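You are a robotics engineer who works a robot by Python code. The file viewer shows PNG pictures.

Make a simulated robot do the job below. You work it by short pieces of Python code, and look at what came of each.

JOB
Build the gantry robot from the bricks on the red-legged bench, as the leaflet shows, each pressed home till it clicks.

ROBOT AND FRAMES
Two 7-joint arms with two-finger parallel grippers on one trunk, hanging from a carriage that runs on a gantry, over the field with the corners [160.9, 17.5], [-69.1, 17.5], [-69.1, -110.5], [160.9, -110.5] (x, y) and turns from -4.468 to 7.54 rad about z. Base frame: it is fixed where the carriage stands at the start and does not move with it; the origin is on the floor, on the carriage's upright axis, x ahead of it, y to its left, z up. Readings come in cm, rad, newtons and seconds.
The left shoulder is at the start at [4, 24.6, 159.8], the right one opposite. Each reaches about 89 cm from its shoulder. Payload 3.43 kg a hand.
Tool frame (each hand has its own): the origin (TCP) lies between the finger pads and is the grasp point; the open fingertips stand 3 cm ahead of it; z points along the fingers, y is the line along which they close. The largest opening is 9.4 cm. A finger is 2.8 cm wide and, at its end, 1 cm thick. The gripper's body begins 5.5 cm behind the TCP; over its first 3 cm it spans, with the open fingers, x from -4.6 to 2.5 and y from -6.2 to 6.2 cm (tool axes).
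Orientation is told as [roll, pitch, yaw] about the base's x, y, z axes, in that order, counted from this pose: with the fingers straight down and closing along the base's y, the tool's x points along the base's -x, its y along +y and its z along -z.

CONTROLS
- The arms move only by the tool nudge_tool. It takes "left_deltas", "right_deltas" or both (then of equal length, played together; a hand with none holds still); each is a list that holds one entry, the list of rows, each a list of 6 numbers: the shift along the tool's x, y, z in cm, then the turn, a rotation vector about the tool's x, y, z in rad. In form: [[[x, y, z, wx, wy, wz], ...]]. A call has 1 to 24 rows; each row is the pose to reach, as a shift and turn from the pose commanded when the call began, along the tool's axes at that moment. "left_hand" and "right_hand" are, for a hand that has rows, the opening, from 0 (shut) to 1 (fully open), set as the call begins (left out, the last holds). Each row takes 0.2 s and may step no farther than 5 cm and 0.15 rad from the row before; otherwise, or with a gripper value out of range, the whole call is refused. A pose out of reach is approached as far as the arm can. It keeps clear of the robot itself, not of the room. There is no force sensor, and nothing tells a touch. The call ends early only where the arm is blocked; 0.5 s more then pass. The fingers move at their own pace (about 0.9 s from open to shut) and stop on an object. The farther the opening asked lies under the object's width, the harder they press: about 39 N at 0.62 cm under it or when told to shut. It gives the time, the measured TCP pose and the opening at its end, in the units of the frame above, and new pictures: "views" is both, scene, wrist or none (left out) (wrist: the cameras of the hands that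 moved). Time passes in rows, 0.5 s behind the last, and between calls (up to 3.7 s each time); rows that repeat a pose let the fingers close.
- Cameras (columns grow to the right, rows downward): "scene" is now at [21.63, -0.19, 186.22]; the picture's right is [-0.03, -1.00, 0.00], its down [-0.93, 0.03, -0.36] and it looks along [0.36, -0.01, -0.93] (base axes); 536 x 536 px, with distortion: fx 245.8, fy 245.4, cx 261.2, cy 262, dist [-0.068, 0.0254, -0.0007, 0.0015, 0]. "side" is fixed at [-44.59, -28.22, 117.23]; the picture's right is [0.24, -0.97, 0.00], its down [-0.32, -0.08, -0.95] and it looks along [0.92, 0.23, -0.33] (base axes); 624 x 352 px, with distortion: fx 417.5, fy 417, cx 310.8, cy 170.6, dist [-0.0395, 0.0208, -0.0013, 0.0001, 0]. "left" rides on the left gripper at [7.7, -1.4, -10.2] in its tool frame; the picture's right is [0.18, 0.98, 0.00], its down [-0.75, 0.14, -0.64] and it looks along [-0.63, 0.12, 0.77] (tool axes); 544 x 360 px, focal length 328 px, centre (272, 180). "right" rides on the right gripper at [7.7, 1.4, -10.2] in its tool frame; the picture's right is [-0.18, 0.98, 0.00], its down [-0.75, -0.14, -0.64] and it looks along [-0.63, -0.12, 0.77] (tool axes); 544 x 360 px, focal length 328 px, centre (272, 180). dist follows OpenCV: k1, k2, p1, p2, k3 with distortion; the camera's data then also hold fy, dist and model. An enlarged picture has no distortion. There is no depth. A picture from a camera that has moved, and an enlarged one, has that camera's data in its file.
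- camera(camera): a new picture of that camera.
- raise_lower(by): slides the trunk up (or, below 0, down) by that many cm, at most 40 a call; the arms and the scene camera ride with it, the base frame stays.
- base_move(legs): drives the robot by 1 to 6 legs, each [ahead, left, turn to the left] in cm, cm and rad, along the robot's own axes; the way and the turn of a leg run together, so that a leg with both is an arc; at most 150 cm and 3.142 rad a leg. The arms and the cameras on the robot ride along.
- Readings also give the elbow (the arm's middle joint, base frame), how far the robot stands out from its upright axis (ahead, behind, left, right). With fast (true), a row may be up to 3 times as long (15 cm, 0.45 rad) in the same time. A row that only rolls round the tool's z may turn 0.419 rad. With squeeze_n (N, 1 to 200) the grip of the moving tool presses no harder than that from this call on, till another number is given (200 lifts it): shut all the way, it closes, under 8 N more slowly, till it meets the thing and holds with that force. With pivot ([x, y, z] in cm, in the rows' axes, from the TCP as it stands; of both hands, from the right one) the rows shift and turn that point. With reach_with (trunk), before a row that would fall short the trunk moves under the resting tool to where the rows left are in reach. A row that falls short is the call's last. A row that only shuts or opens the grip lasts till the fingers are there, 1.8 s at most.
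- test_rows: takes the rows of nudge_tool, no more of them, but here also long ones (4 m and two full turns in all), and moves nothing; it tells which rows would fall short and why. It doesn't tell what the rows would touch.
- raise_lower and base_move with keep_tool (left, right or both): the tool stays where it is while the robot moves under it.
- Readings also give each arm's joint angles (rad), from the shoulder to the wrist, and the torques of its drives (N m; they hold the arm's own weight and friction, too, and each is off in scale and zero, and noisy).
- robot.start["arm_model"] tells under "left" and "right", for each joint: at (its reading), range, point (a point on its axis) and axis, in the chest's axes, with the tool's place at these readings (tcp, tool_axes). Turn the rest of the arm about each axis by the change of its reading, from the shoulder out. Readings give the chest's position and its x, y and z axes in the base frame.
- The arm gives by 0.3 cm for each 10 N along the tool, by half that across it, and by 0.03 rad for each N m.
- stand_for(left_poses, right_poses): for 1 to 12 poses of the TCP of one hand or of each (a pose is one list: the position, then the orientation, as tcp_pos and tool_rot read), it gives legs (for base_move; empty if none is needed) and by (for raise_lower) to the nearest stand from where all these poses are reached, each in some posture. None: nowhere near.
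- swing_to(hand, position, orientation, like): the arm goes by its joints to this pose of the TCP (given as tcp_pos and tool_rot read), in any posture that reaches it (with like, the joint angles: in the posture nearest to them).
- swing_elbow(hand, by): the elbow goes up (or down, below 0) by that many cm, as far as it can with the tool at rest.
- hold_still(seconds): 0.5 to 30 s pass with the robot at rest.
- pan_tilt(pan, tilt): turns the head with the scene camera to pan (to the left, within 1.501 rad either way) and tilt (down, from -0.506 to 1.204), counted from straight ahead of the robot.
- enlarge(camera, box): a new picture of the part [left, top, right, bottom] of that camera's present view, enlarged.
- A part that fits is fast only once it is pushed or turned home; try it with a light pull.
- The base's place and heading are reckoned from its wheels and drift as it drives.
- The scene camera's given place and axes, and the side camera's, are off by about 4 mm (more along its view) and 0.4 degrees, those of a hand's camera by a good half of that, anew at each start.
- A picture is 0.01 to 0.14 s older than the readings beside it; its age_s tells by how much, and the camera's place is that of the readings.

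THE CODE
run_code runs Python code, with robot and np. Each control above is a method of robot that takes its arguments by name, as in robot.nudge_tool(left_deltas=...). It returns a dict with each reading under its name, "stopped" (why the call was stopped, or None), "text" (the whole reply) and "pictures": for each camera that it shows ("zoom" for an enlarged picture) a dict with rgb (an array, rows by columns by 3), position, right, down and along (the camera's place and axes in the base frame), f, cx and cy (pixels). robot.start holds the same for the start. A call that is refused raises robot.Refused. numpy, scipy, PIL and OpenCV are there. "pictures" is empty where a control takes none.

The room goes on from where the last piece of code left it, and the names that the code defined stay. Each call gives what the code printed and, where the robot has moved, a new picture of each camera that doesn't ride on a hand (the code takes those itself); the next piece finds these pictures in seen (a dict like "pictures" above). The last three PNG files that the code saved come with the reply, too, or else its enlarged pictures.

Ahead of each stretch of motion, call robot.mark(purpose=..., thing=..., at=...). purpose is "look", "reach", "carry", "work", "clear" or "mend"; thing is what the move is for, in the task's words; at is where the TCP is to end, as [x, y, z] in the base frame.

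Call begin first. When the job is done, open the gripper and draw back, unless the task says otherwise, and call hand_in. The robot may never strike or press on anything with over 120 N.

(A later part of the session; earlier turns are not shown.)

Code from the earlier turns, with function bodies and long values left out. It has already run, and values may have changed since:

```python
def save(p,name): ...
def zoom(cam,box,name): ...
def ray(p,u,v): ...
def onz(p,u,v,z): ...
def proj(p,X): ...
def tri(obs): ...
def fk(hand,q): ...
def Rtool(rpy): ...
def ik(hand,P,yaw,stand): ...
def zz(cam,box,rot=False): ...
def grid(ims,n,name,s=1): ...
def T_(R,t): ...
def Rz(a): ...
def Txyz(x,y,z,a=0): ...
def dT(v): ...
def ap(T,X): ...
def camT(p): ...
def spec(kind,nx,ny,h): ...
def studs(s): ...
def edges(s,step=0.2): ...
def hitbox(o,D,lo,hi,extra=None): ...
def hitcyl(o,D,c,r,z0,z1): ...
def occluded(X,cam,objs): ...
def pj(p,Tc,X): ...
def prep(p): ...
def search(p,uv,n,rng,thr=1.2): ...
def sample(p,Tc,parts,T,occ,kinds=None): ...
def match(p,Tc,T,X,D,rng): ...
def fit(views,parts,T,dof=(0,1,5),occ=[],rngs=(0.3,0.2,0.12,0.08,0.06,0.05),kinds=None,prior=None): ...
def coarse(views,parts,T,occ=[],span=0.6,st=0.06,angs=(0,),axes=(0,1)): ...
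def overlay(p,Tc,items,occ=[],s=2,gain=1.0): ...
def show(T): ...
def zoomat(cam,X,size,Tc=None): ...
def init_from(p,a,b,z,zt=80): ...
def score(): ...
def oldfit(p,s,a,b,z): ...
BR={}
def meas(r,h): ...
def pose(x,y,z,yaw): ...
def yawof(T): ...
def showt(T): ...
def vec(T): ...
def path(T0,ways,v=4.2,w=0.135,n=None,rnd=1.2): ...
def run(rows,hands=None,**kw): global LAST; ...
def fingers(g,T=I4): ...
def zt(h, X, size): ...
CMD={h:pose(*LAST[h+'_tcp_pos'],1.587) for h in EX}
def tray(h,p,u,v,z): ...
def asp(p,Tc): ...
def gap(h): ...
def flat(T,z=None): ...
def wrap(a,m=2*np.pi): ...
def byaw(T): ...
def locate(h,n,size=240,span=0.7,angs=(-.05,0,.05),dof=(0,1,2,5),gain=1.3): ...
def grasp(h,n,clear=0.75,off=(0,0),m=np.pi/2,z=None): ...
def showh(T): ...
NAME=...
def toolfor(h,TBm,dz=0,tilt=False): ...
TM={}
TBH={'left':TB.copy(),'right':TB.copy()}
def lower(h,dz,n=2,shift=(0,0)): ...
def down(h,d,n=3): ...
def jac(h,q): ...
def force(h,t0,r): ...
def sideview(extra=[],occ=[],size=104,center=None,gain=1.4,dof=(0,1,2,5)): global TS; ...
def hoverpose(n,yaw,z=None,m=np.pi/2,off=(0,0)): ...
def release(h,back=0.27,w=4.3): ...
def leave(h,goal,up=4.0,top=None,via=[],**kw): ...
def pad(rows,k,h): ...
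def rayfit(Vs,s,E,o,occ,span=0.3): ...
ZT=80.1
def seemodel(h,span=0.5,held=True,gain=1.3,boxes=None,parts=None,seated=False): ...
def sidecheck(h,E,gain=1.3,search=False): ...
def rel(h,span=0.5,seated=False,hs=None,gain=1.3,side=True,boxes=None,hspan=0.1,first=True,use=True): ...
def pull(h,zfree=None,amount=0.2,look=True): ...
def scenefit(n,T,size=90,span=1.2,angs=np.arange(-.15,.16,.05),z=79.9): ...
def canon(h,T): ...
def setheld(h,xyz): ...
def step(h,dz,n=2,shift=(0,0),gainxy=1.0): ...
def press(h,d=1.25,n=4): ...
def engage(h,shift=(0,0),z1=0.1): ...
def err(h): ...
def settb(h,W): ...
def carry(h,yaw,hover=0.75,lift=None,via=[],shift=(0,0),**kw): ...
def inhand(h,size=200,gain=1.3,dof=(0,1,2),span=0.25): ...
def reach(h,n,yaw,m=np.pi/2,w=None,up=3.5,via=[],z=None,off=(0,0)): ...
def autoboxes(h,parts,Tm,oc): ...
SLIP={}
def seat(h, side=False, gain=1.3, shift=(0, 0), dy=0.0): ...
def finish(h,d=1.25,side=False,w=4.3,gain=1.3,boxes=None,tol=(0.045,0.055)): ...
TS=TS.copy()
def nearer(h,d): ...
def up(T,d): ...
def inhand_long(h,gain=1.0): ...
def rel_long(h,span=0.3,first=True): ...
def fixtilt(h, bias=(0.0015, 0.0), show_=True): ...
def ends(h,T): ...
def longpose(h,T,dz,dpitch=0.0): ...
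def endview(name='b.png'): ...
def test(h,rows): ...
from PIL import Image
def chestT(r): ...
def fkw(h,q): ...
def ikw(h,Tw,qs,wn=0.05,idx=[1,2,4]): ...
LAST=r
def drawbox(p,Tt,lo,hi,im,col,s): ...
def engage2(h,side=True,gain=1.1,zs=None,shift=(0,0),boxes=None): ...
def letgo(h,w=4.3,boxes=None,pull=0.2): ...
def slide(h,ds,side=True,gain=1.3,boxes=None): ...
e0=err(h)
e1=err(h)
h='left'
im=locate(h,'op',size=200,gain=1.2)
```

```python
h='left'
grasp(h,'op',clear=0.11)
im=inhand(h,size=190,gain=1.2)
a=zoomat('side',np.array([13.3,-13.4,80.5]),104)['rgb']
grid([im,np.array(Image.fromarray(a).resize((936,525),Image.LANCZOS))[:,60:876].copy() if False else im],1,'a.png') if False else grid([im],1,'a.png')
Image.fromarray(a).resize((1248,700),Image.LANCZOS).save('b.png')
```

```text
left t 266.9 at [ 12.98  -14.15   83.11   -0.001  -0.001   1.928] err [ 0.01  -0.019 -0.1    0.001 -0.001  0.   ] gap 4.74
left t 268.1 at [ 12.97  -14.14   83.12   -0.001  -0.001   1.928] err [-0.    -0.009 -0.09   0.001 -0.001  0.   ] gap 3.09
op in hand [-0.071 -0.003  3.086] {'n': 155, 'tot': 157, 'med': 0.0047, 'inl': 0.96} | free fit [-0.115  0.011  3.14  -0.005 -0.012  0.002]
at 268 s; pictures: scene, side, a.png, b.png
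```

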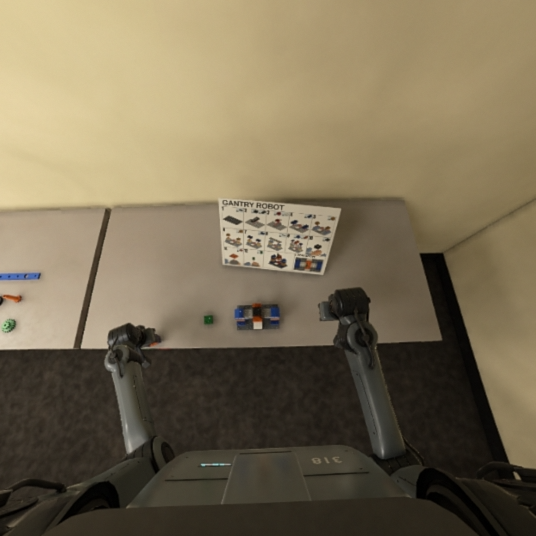

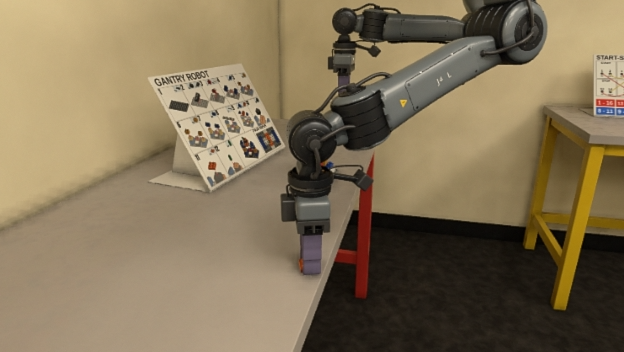

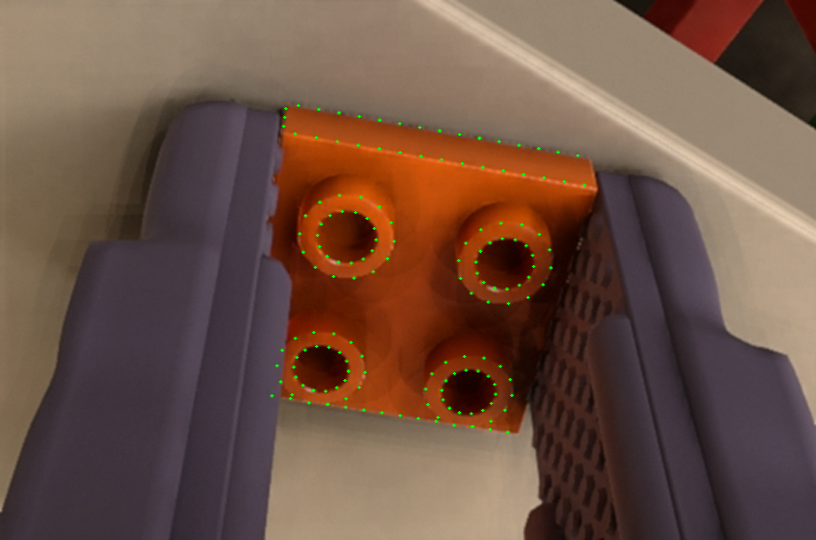

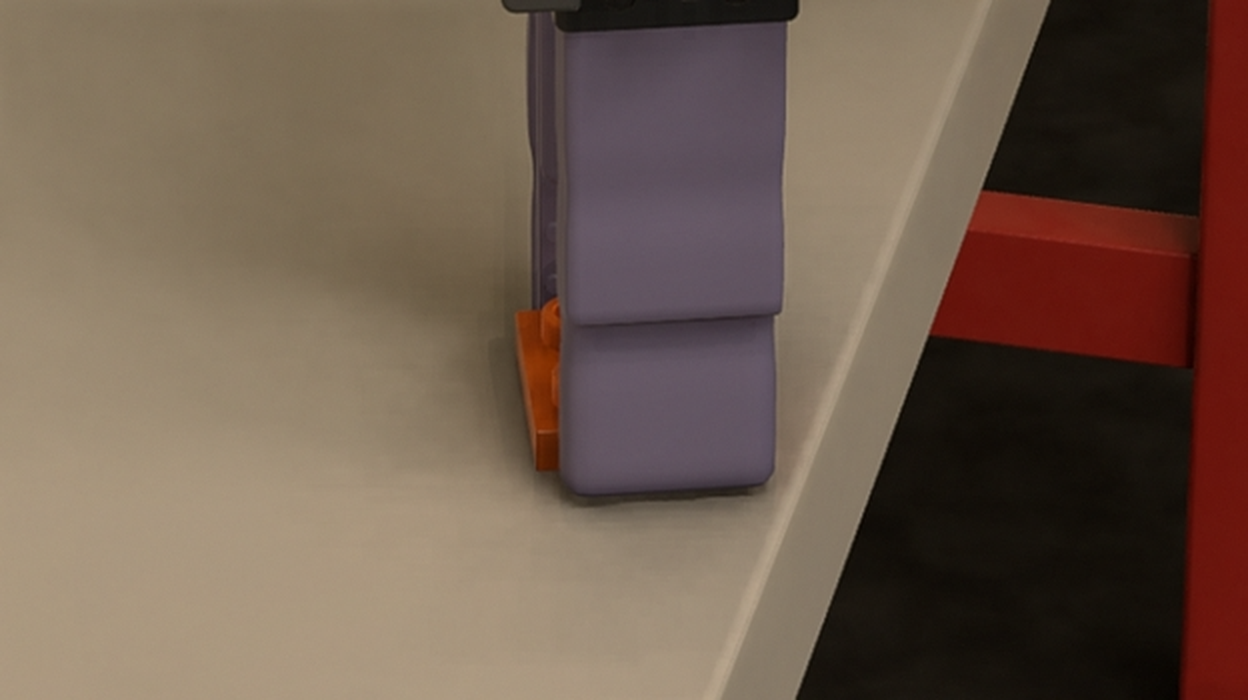

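```python
h='left'
carry(h,np.pi/2,hover=1.15,lift=99.2,via=[pose(40,-8.5,99.0,1.67)])
print(LAST['left_joint angles'])
E=rel(h,span=0.4,side=True,use=False,gain=1.4)
```

```text
left t 271.8 at [53.24  -5.93  97.12   0.002  0.005  1.579] err [ 0.102 -0.099  0.034 -0.005  0.002 -0.004] gap 3.09
[-0.005, 0.003, -0.628, 1.655, -0.012, -1.651, 0.635]
op in hand [-0.084 -0.001  3.101] {'n': 152, 'tot': 154, 'med': 0.0054, 'inl': 0.88} | free fit [-0.096  0.008  3.116 -0.006 -0.004  0.001]
model [53.187 -5.802 80.108 -0.012 -0.002  0.006] {'n': 3127, 'tot': 3268, 'med': 0.0124, 'inl': 0.72}
 held minus place (model axes) [-0.021 -0.108  1.078] [0.0118 0.002  0.003 ]
 side model [53.75  -4.894 79.632  0.     0.     0.007] {'n': 1630, 'tot': 1693, 'med': 0.0239, 'inl': 0.5}
 side view would shift by [ 0.035 -0.155  0.255] 48 [8.9 7.9 8.1 8.5 8.4 8.3 7.5 6.3 5.6 4.9 4.3 4.  3.9]
 FINAL held minus place [-0.021 -0.108  1.078] in hand [-0.084 -0.001  3.101  0.     0.     0.003]
at 272 s; pictures: scene, side, a.png
```

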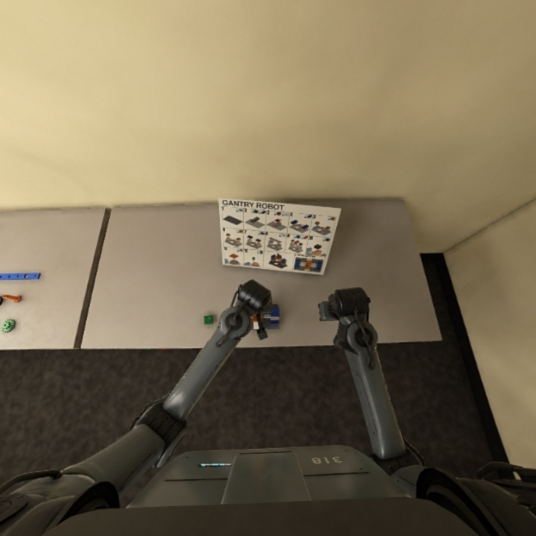

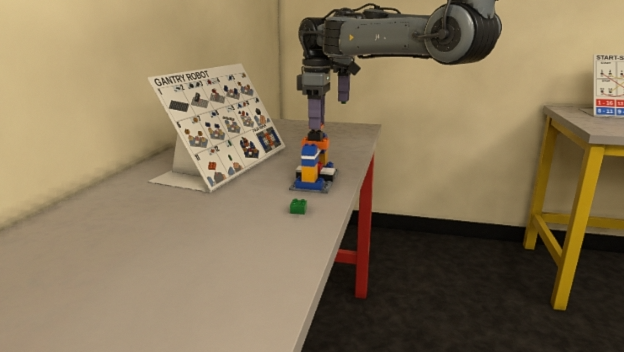

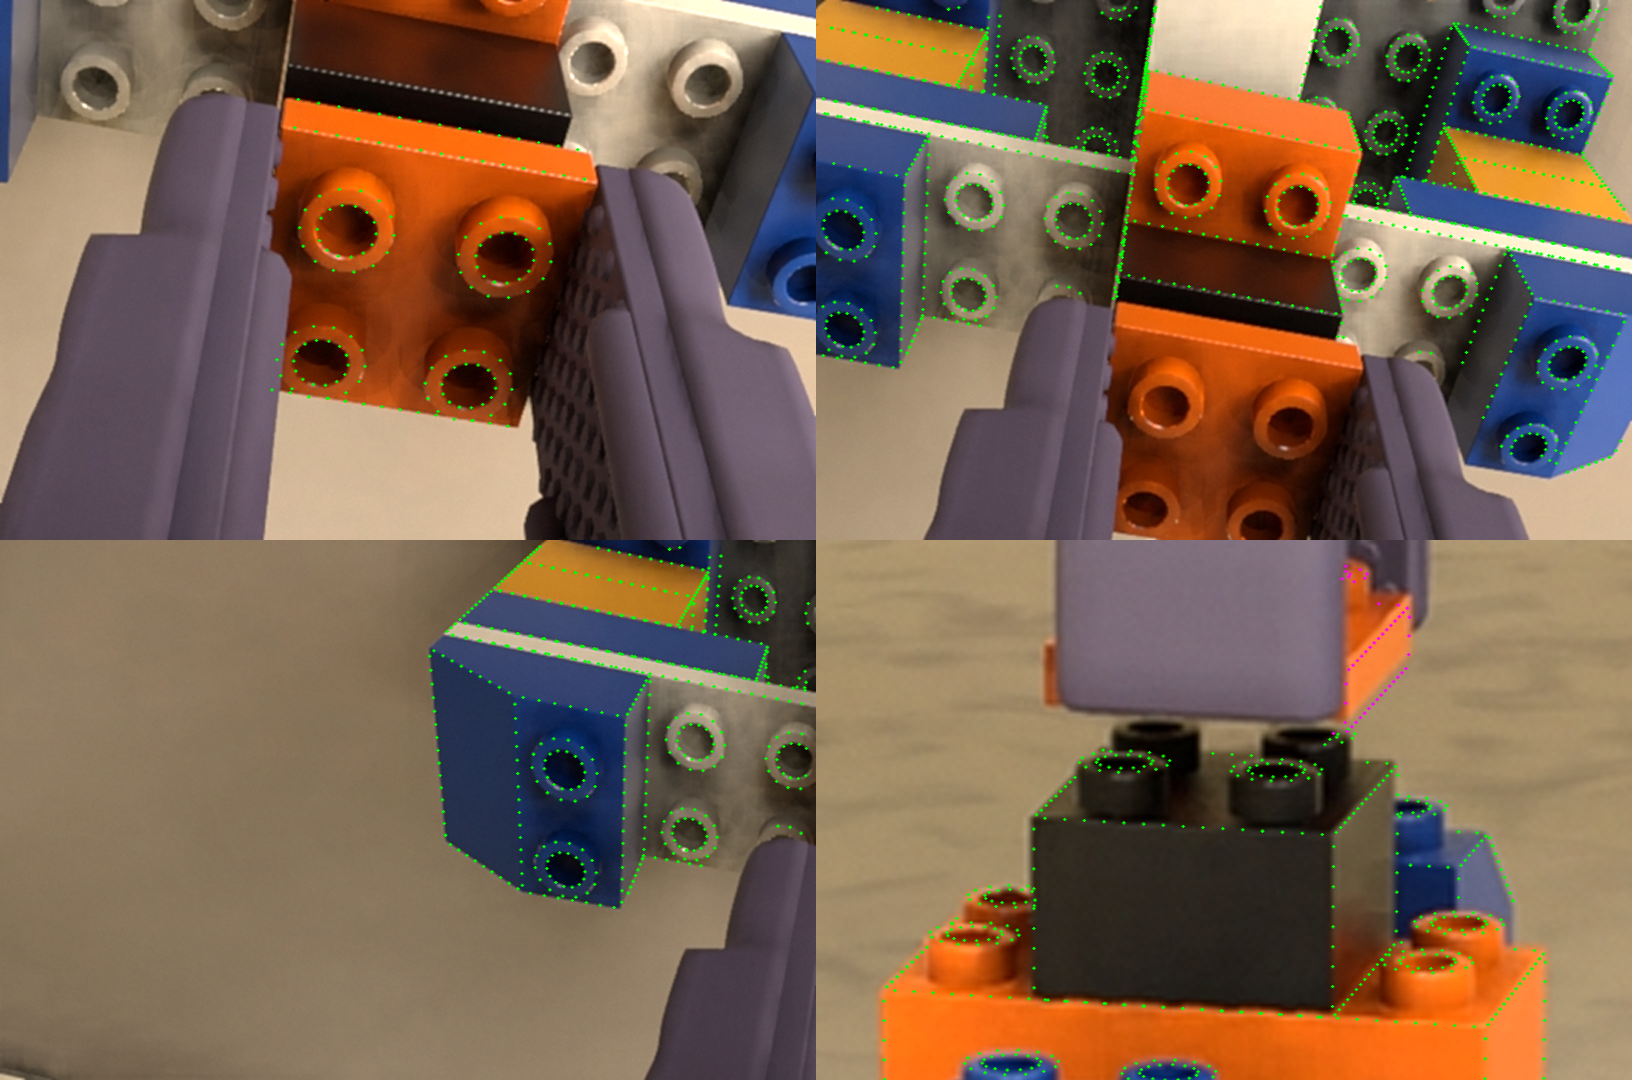

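```python
h='left';nearer(h,0.085);print(err(h))
robot.mark(purpose='carry',thing=NAME['op'],at=[float(v) for v in toolfor(h,CMD[h]@TM[h])[:3,3]])
step(h,0.6,n=2,shift=(0,0.03));E=rel(h,span=0.2,first=False,side=True,gain=1.4)
```

```text
[-0.01152262 -0.15192124  1.14969877]
step [ 0.011  0.176 -0.552] -0.003
left t 272.5 at [53.21  -5.61  96.51   0.002  0.005  1.579] err [ 0.061  0.045 -0.024 -0.005  0.002 -0.001] gap 3.09
force [ 1.  -1.  -0.7]
model [53.218 -5.775 80.033 -0.011 -0.002  0.003] {'n': 3054, 'tot': 3190, 'med': 0.0122, 'inl': 0.74}
 held minus place (model axes) [-0.024  0.01   0.674] [0.0112 0.0025 0.0026]
 slip in the fingers [0.001 0.    0.   ] {'n': 158, 'tot': 160, 'med': 0.0066, 'inl': 0.87}
 side model [53.75  -4.894 79.634  0.     0.     0.007] {'n': 1563, 'tot': 1627, 'med': 0.0237, 'inl': 0.51}
 side view would shift by [ 0.003 -0.015  0.025] 50 [ 8.3  8.7  9.3  9.2  9.8 10.5 10.7 10.3  9.3  7.9  6.7  5.7  4.9]
 FINAL held minus place [-0.024  0.01   0.674] in hand [-0.041 -0.011  3.028  0.    -0.     0.003]
at 273 s; pictures: scene, side, a.png
```

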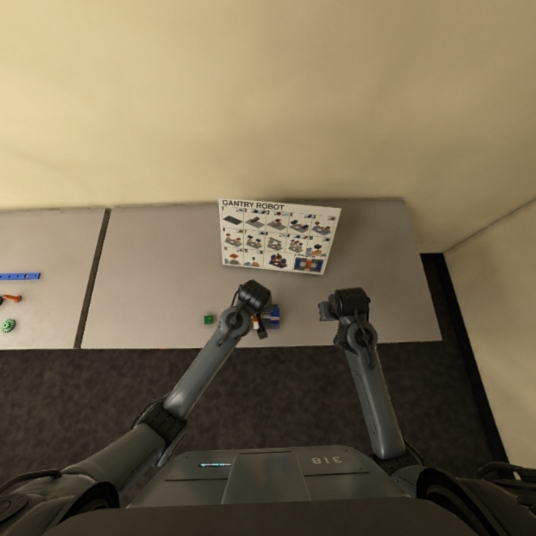

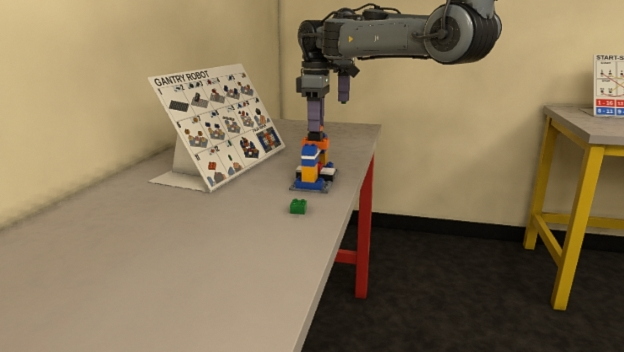

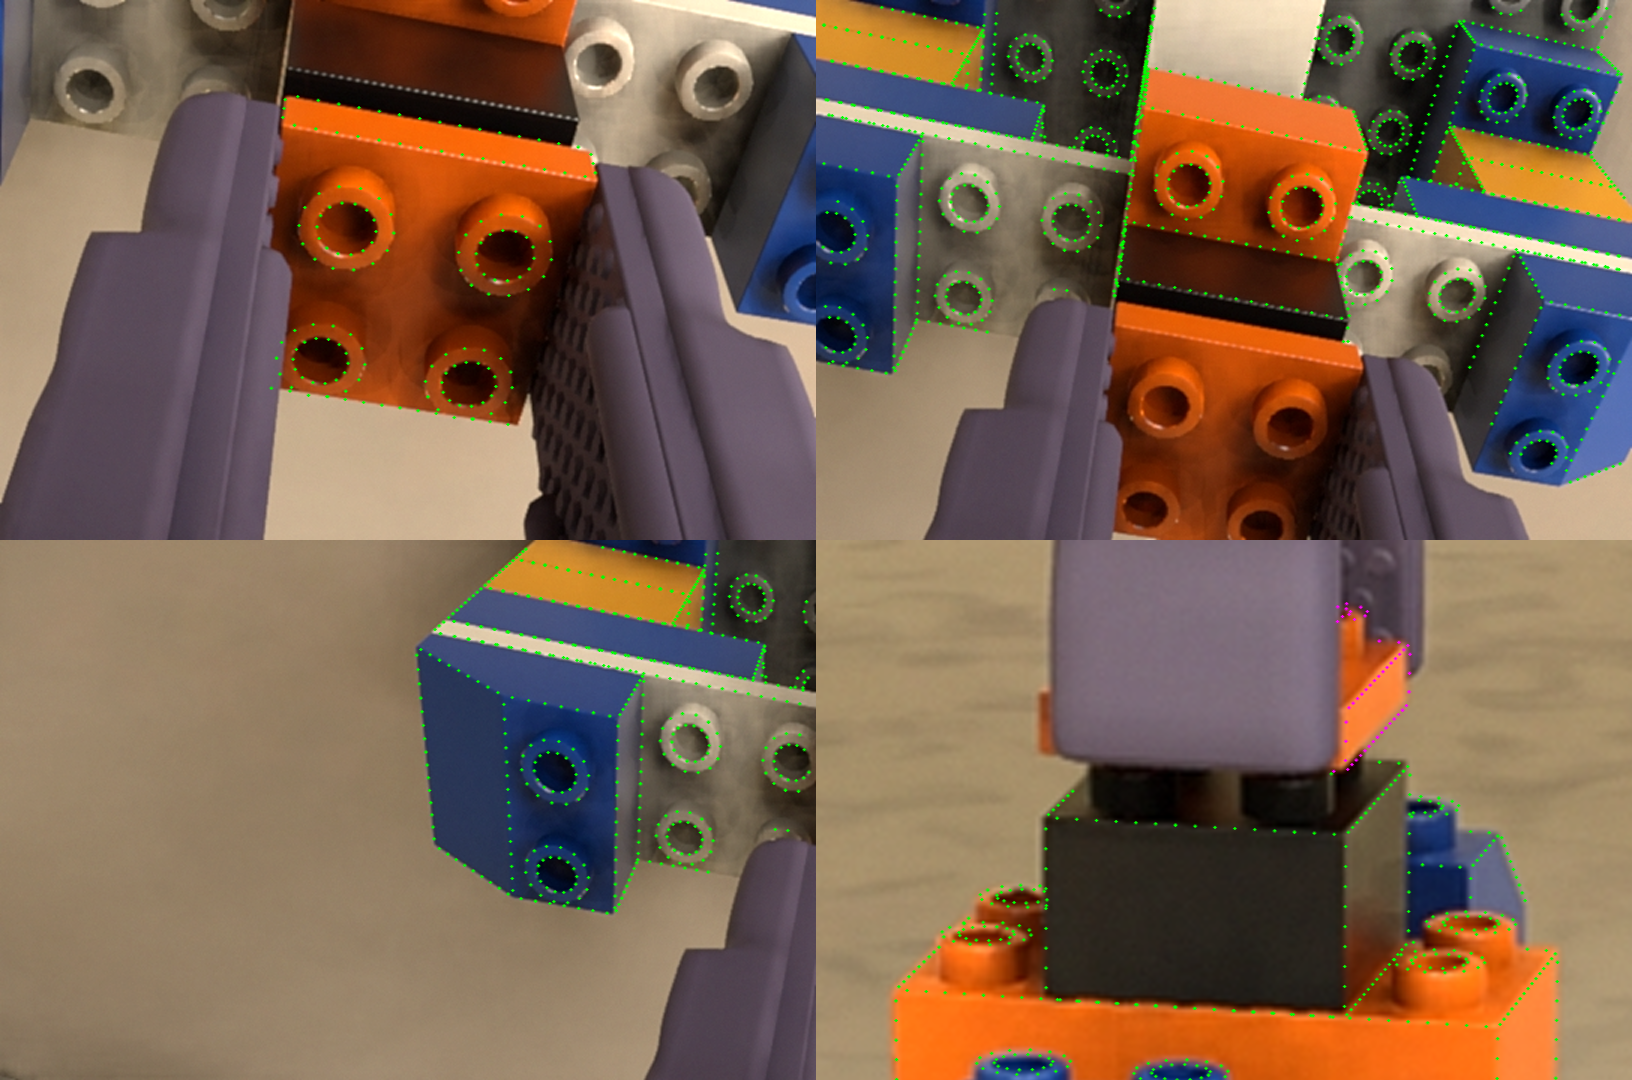

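```python
h='left'
E=engage2(h,gain=1.4,zs=(0.45,0.1),shift=(0,-0.008))
```

```text
engage [ 0.026 -0.025 -0.574]
left t 273.2 at [53.29  -5.63  96.26   0.004  0.006  1.579] err [ 0.115  0.05   0.3   -0.006  0.004  0.002] gap 3.09
force [ 2.8 -0.8 -8.9]
model [53.101 -5.867 79.721 -0.012 -0.001  0.001] {'n': 3042, 'tot': 3157, 'med': 0.0126, 'inl': 0.74}
 held minus place (model axes) [0.097 0.074 0.414] [0.0117 0.001  0.0022]
 slip in the fingers [0.002 0.001 0.   ] {'n': 158, 'tot': 160, 'med': 0.0068, 'inl': 0.88}
 side model [53.75  -4.889 79.631  0.     0.     0.008] {'n': 1549, 'tot': 1622, 'med': 0.0236, 'inl': 0.5}
 side view would shift by [ 0.007 -0.031  0.051] 50 [ 8.7  9.   9.4  9.7 10.2 10.4 10.1  9.2  8.2  7.1  5.9  5.2  4.8]
 FINAL held minus place [0.097 0.074 0.414] in hand [-0.041 -0.011  3.028  0.     0.     0.003]
at 273 s; pictures: scene, side, a.png
```

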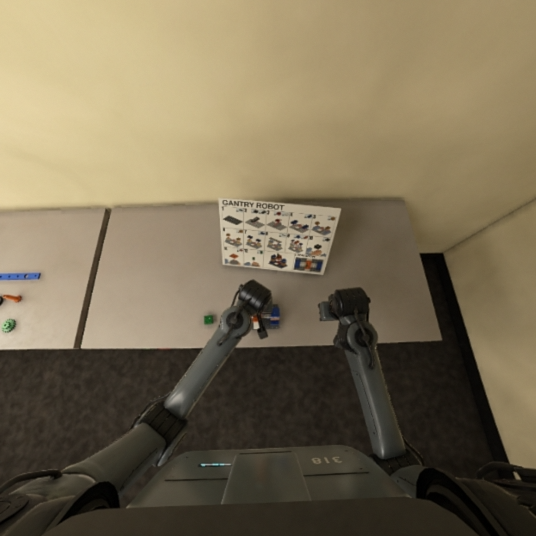

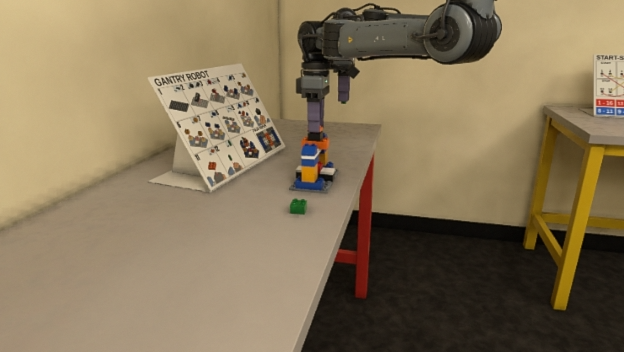

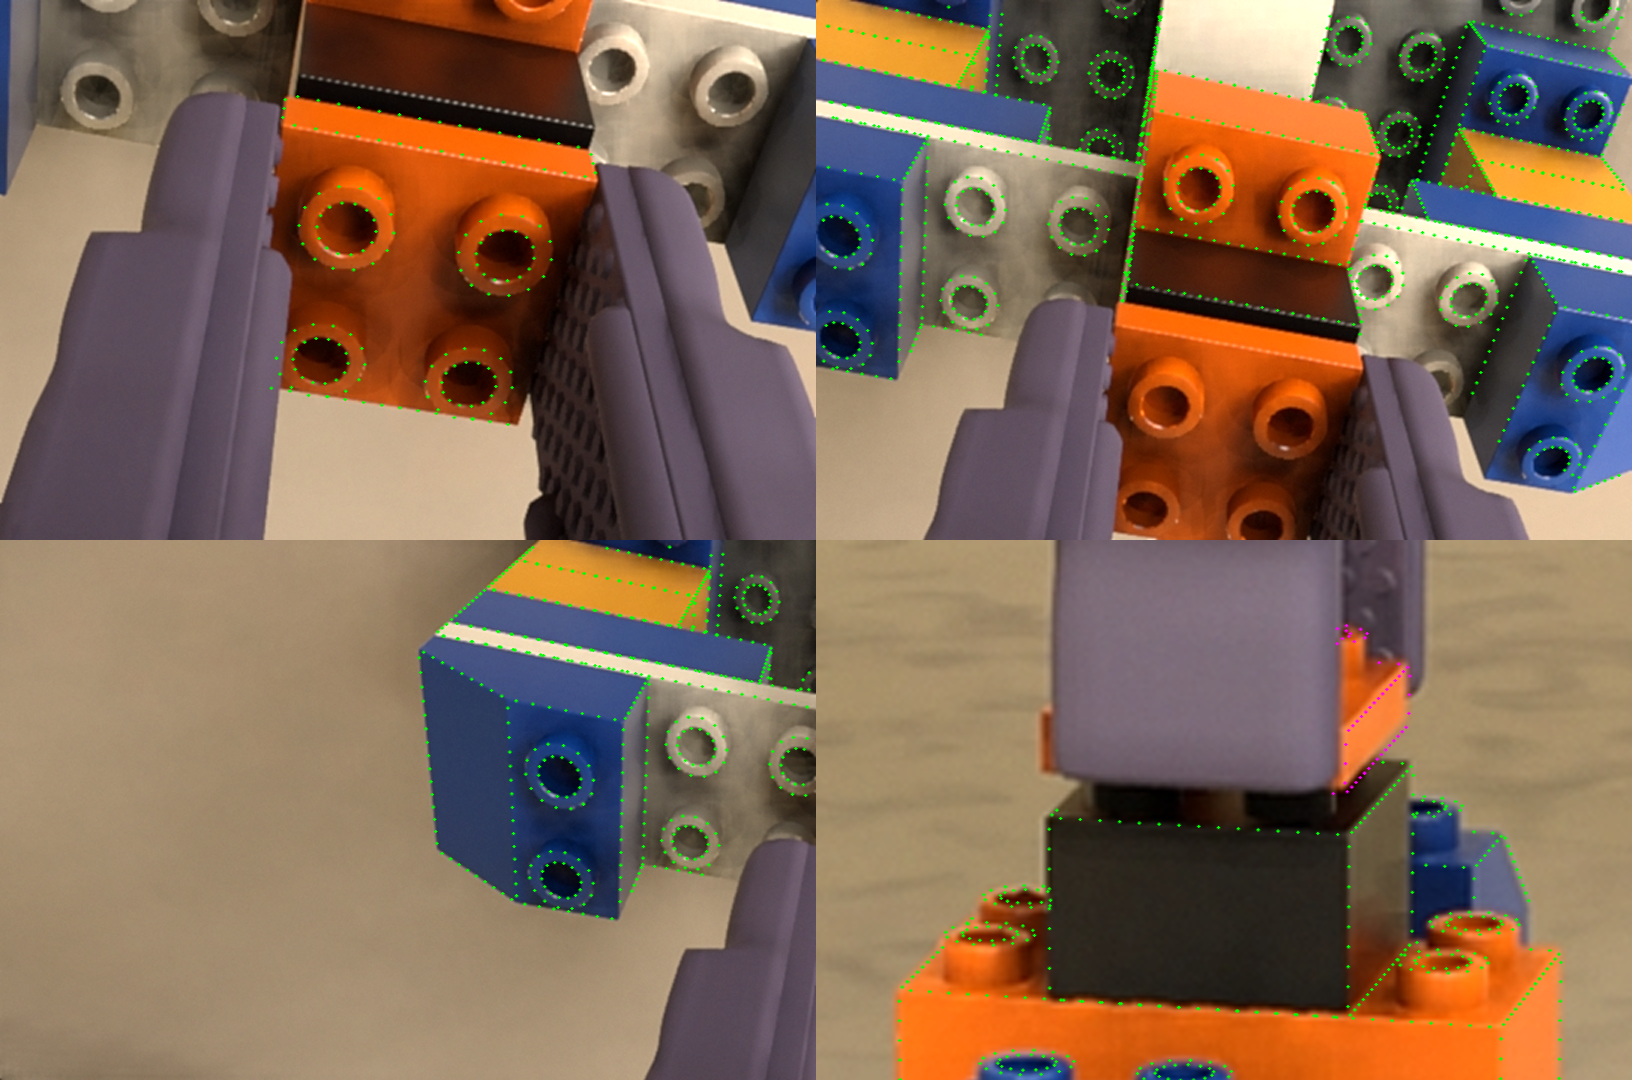

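```python
h='left'
robot.mark(purpose='mend',thing=NAME['op'],at=[float(v) for v in CMD[h][:3,3]+[-.1,-.065,-.02]])
E=slide(h,[(-0.055,-0.035,0.17),(-0.1,-0.065,0.13),(-0.1,-0.065,-0.01)],gain=1.4)
```

```text
left t 273.9 at [53.27  -5.64  96.27   0.     0.003  1.579] err [ 0.195  0.105  0.32  -0.003 -0.     0.002] gap 3.09
force [  2.1   1.6 -10.7]
model [52.991 -5.949 79.711 -0.013  0.     0.001] {'n': 3043, 'tot': 3154, 'med': 0.0126, 'inl': 0.74}
 held minus place (model axes) [0.094 0.074 0.414] [ 0.013 -0.     0.002]
 slip in the fingers [0.001 0.    0.   ] {'n': 158, 'tot': 160, 'med': 0.007, 'inl': 0.88}
 side model [53.75  -4.89  79.631  0.     0.     0.008] {'n': 1547, 'tot': 1622, 'med': 0.0232, 'inl': 0.5}
 side view would shift by [ 0.007 -0.031  0.051] 50 [ 8.8  9.1  9.4  9.7 10.3 10.4 10.1  9.3  8.3  7.1  5.9  5.1  4.8]
 FINAL held minus place [0.094 0.074 0.414] in hand [-0.041 -0.011  3.028  0.     0.     0.003]
at 274 s; pictures: scene, side, a.png
```

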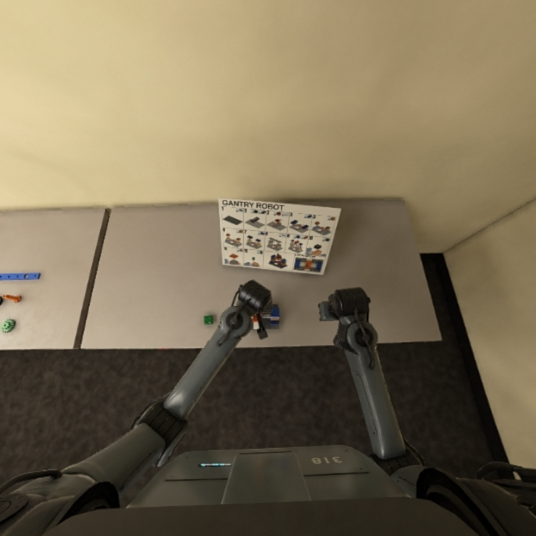

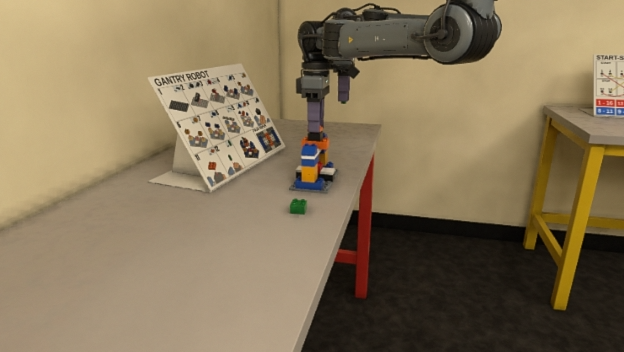

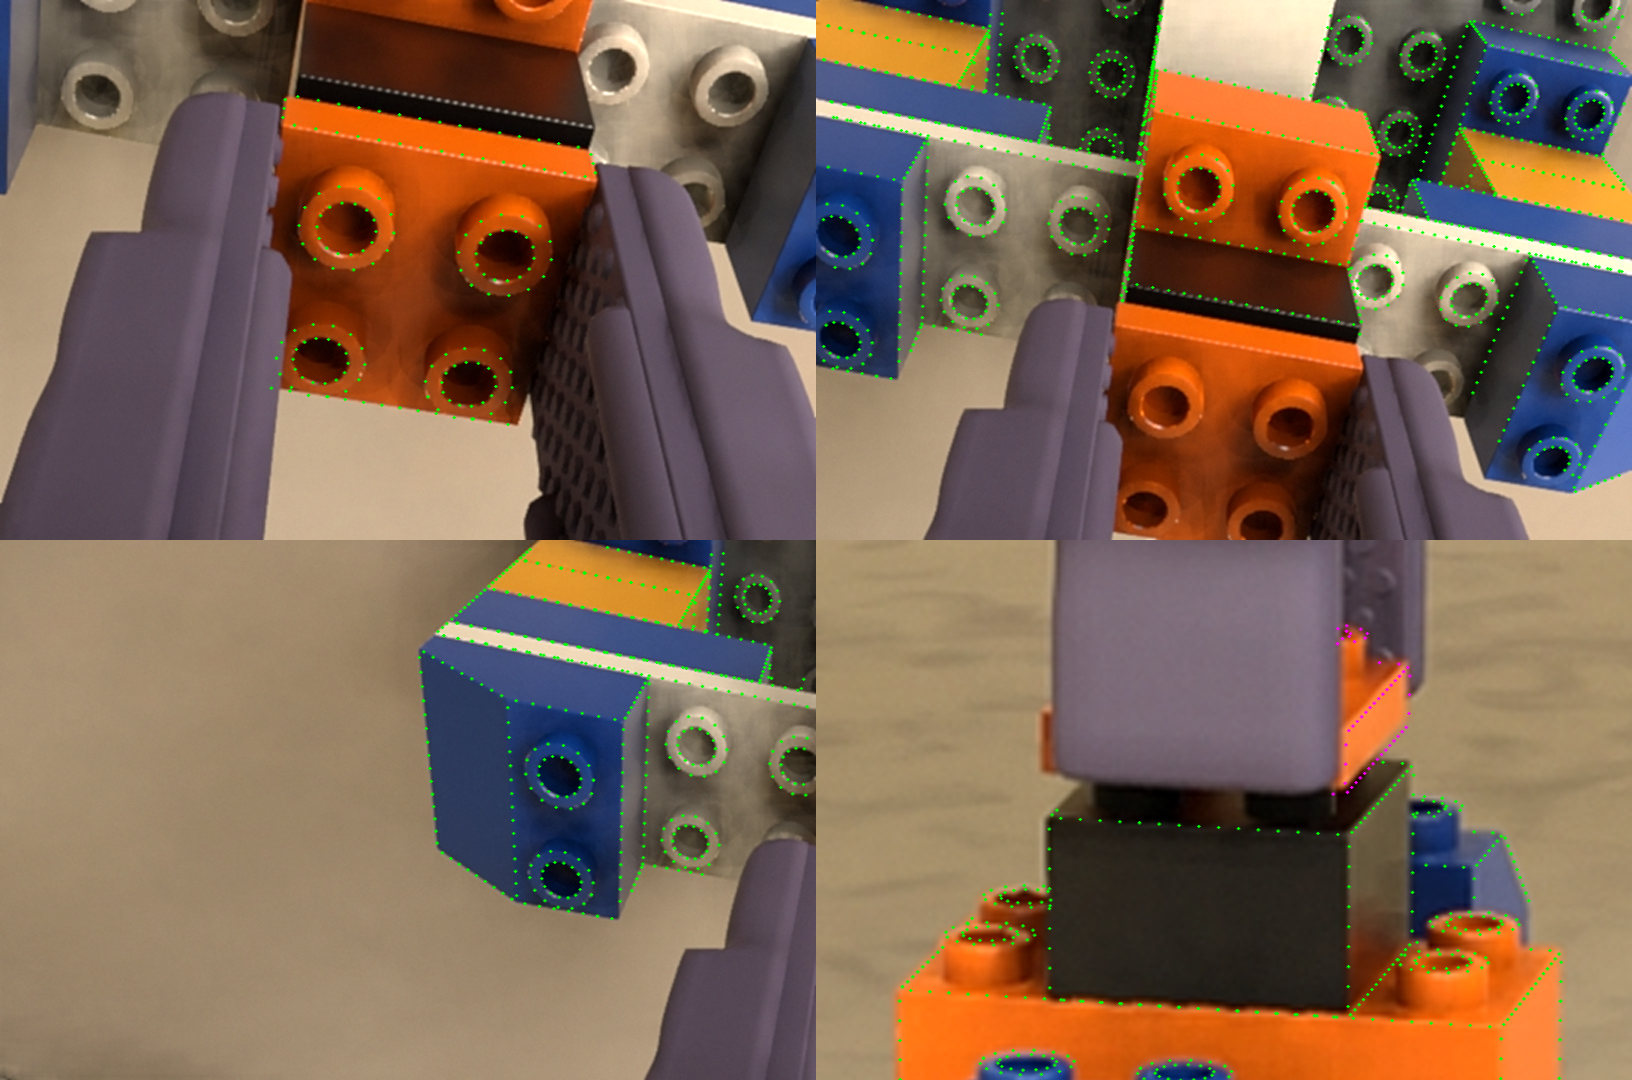

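```python
h='left'
E=slide(h,[(0,0,0.2),(0,0,0.31)],gain=1.4)
```

```text
left t 274.7 at [53.1   -5.86  96.36   0.003  0.004  1.584] err [ 0.025 -0.115  0.1   -0.004  0.003  0.007] gap 3.09
force [-1.9  1.9  1.1]
model [53.098 -5.876 80.058 -0.012 -0.001 -0.001] {'n': 3107, 'tot': 3223, 'med': 0.0127, 'inl': 0.74}
 held minus place (model axes) [0.003 0.013 0.376] [0.0121 0.0012 0.0042]
 slip in the fingers [0.002 0.001 0.   ] {'n': 158, 'tot': 160, 'med': 0.007, 'inl': 0.88}
 side model [53.75  -4.933 79.627  0.     0.     0.006] {'n': 1545, 'tot': 1612, 'med': 0.0238, 'inl': 0.5}
 side view would shift by [ 0.007 -0.031  0.051] 48 [ 9.9 10.5 10.9 11.2 11.7 12.  11.7 10.7  9.3  7.9  6.4  5.5  5. ]
 FINAL held minus place [0.003 0.013 0.376] in hand [-0.041 -0.011  3.028  0.     0.     0.003]
at 275 s; pictures: scene, side, a.png
```

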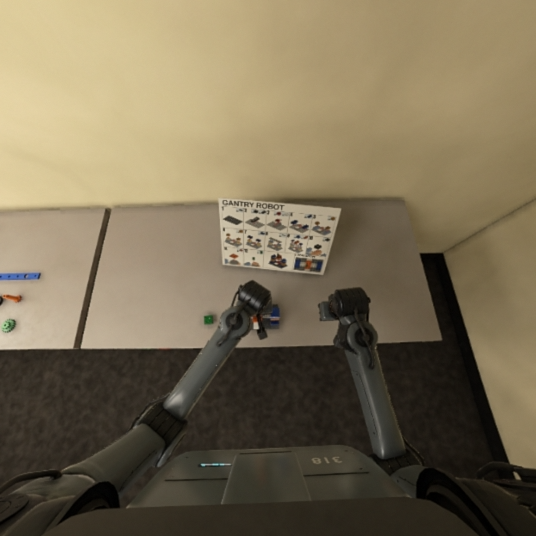

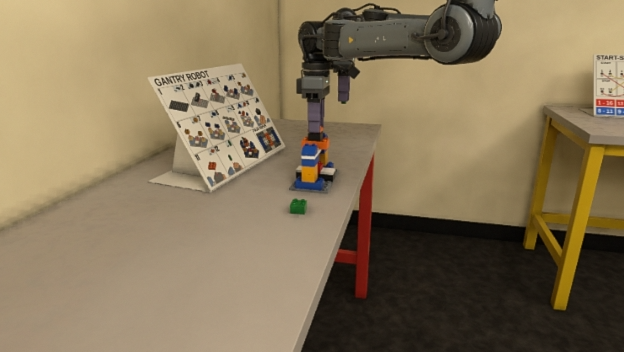

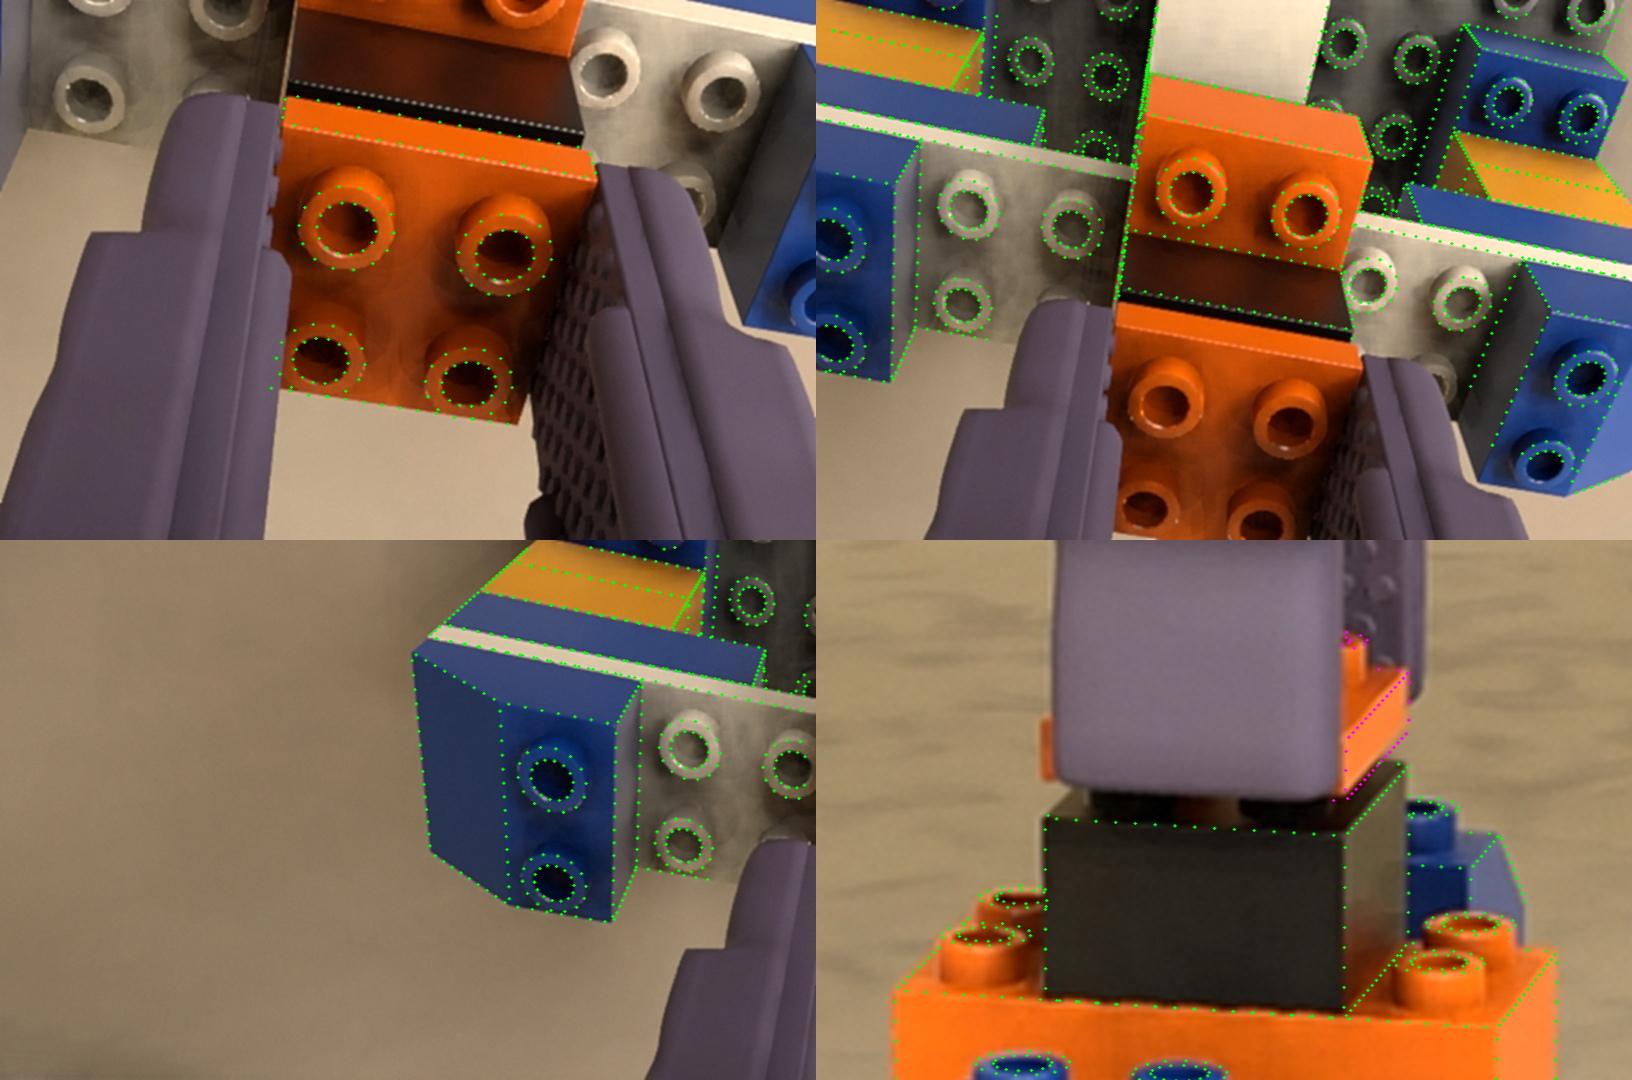

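```python
h='left'
robot.mark(purpose='work',thing=NAME['op'],at=[float(v) for v in CMD[h][:3,3]+[0,0,-.38]])
E=slide(h,[(0,0,-0.12),(0,0,-0.3)],gain=1.4);e0=err(h)
assert e0[2]<0.37 and abs(e0[0])<0.045 and abs(e0[1])<0.055
press(h,1.1);E=rel(h,span=0.15,first=False,side=True,gain=1.4);e1=err(h);print('DROP',round(e0[2]-e1[2],3),SLIP[h])
```

```text
left t 275.4 at [53.11  -5.72  96.32   0.003  0.004  1.581] err [ 0.035  0.025  0.36  -0.004  0.003  0.004] gap 3.09
force [ 2.8 -0.2 -7.4]
model [53.102 -5.882 79.842 -0.012 -0.002 -0.001] {'n': 3094, 'tot': 3224, 'med': 0.0118, 'inl': 0.74}
 held minus place (model axes) [0.005 0.021 0.292] [0.012  0.0017 0.0041]
 slip in the fingers [0.002 0.001 0.   ] {'n': 158, 'tot': 160, 'med': 0.0066, 'inl': 0.88}
 side model [53.75  -4.914 79.619  0.     0.     0.005] {'n': 1536, 'tot': 1608, 'med': 0.0247, 'inl': 0.48}
 side view would shift by [ 0.008 -0.036  0.059] 50 [ 9.7 10.4 10.5 10.6 10.9 10.9 10.2  9.4  8.1  6.7  5.6  4.9  4.3]
 FINAL held minus place [0.005 0.021 0.292] in hand [-0.041 -0.011  3.028  0.    -0.     0.003]
left t 276.4 at [53.2   -5.5   95.9    0.003  0.007  1.583] err [ 0.125  0.245  1.04  -0.007  0.003  0.006] gap 3.09
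torques [5.73, -2.79, -0.2, 0.27, 0.01, 1.85, 0.01]
force [  8.4  -4.  -27.5]
model [53.087 -5.862 79.04  -0.011 -0.001 -0.001] {'n': 3121, 'tot': 3236, 'med': 0.0135, 'inl': 0.73}
 held minus place (model axes) [ 0.006  0.02  -0.007] [0.0108 0.0006 0.0039]
 slip in the fingers [0.004 0.002 0.   ] {'n': 143, 'tot': 145, 'med': 0.0051, 'inl': 0.87}
 side model [53.75  -4.86  79.62   0.     0.     0.004] {'n': 1522, 'tot': 1595, 'med': 0.0262, 'inl': 0.47}
 side view would shift by [-0.001  0.005 -0.008] 34 [6.9 7.  6.9 7.2 7.7 8.1 8.2 8.1 7.8 6.8 5.7 5.1 4.5]
 FINAL held minus place [ 0.006  0.02  -0.007] in hand [-0.041 -0.011  3.028 -0.     0.     0.003]
DROP 0.299 (np.float64(0.004437342163644077), 0.87)
at 276 s; pictures: scene, side, a.png
```

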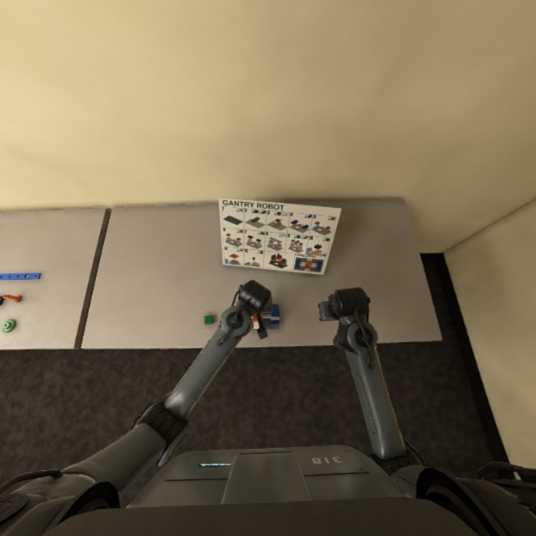

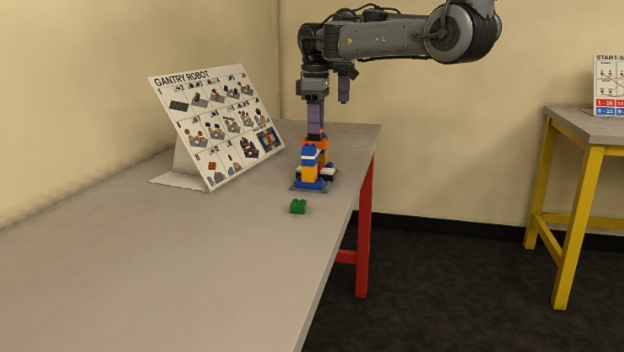

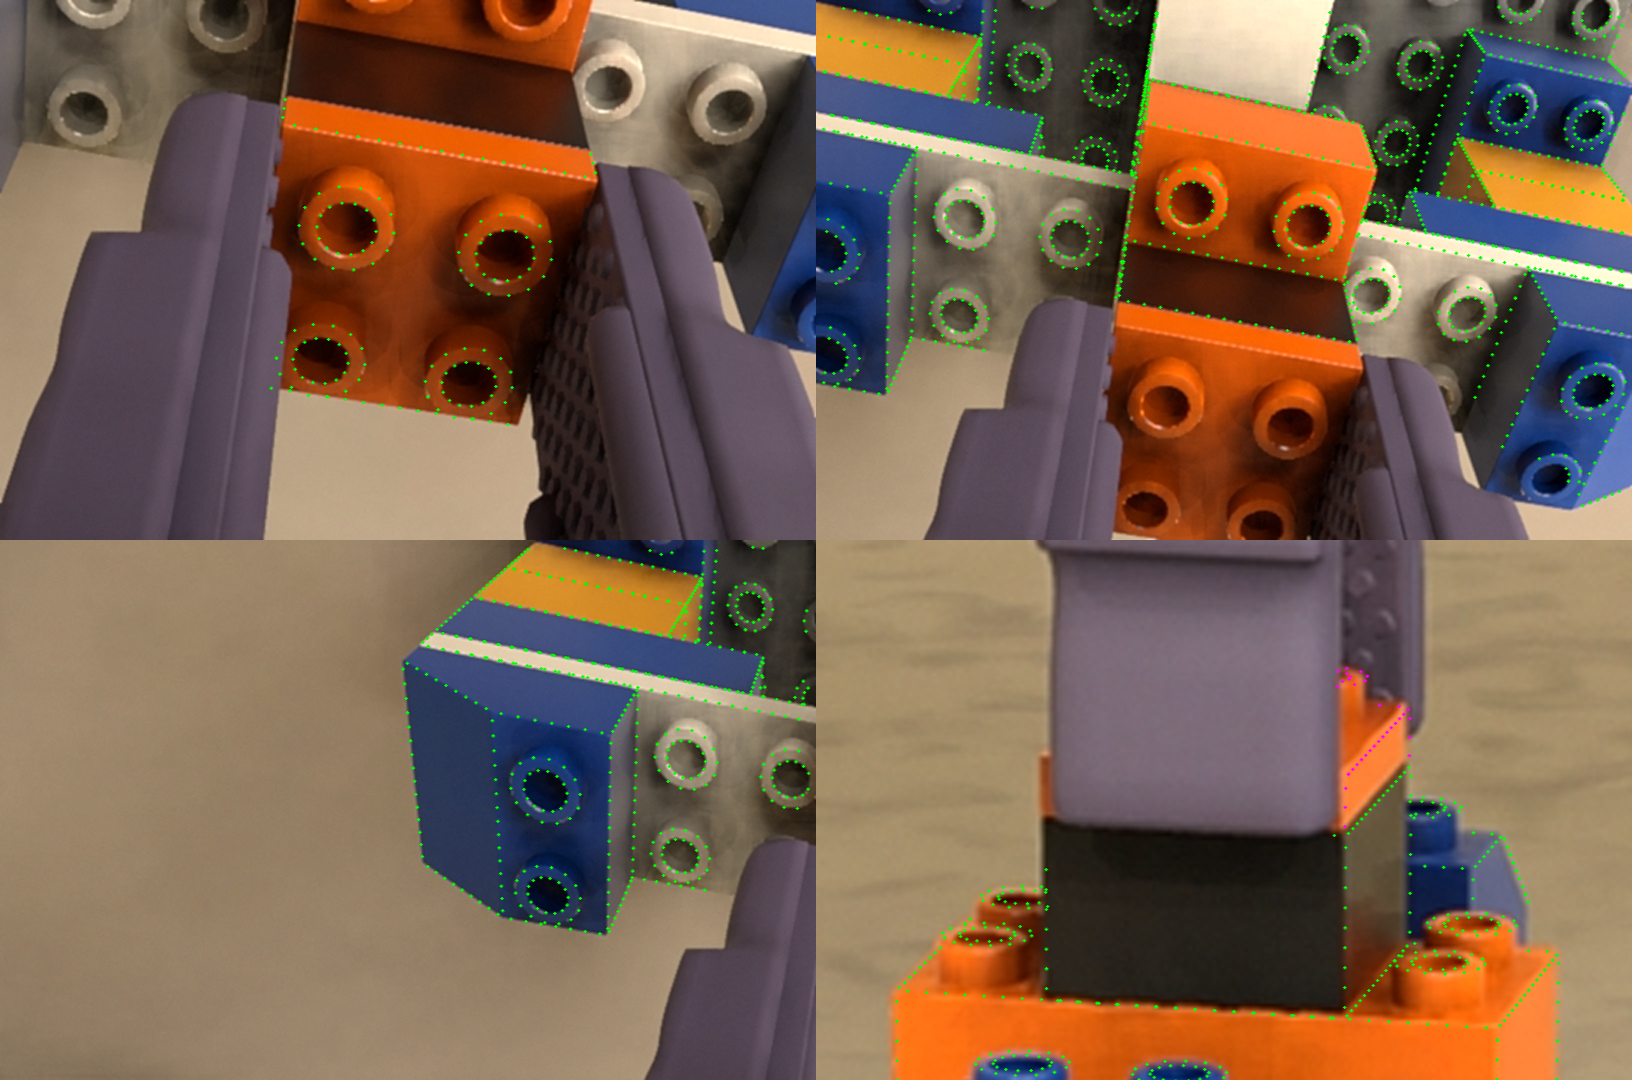

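```python
h='left'
letgo(h,w=4.5,pull=0.22)
a=zoomat('side',ap(TS,np.array([0,0,8.])),130)['rgb'];Image.fromarray(a).resize((1872,1050),Image.LANCZOS).save('a.png')
print(show(TBH['left']),show(TBH['right']))
```

```text
left t 277.3 at [53.13  -5.69  95.94   0.002  0.003  1.581] err [ 0.055  0.055 -0.133 -0.003  0.002  0.004] gap 3.09
torques [10.44, -7.59, -0.7, 8.46, -0.1, 0.14, 0.03]
model [53.083 -5.869 80.245 -0.012 -0.    -0.001] {'n': 3114, 'tot': 3226, 'med': 0.0134, 'inl': 0.73}
 held minus place (model axes) [-0.002 -0.007  0.008] [ 0.0011 -0.0005  0.0003]
PULL: model moved in the hand by [-0.004 -0.007 -0.008 -0.001  0.    -0.   ]
left t 277.7 at [53.2   -5.67  95.9    0.002  0.003  1.581] err [ 0.125  0.075  0.039 -0.003  0.002  0.004] gap 3.09
left t 278.5 at [53.22  -5.67  95.91   0.002  0.003  1.581] err [ 0.145  0.075  0.049 -0.003  0.002  0.004] gap 4.58
[53.083 -5.869 80.033  0.     0.    -0.001] [53.143 -5.779 80.207  0.     0.    -0.001]
at 279 s; pictures: scene, side, a.png
```

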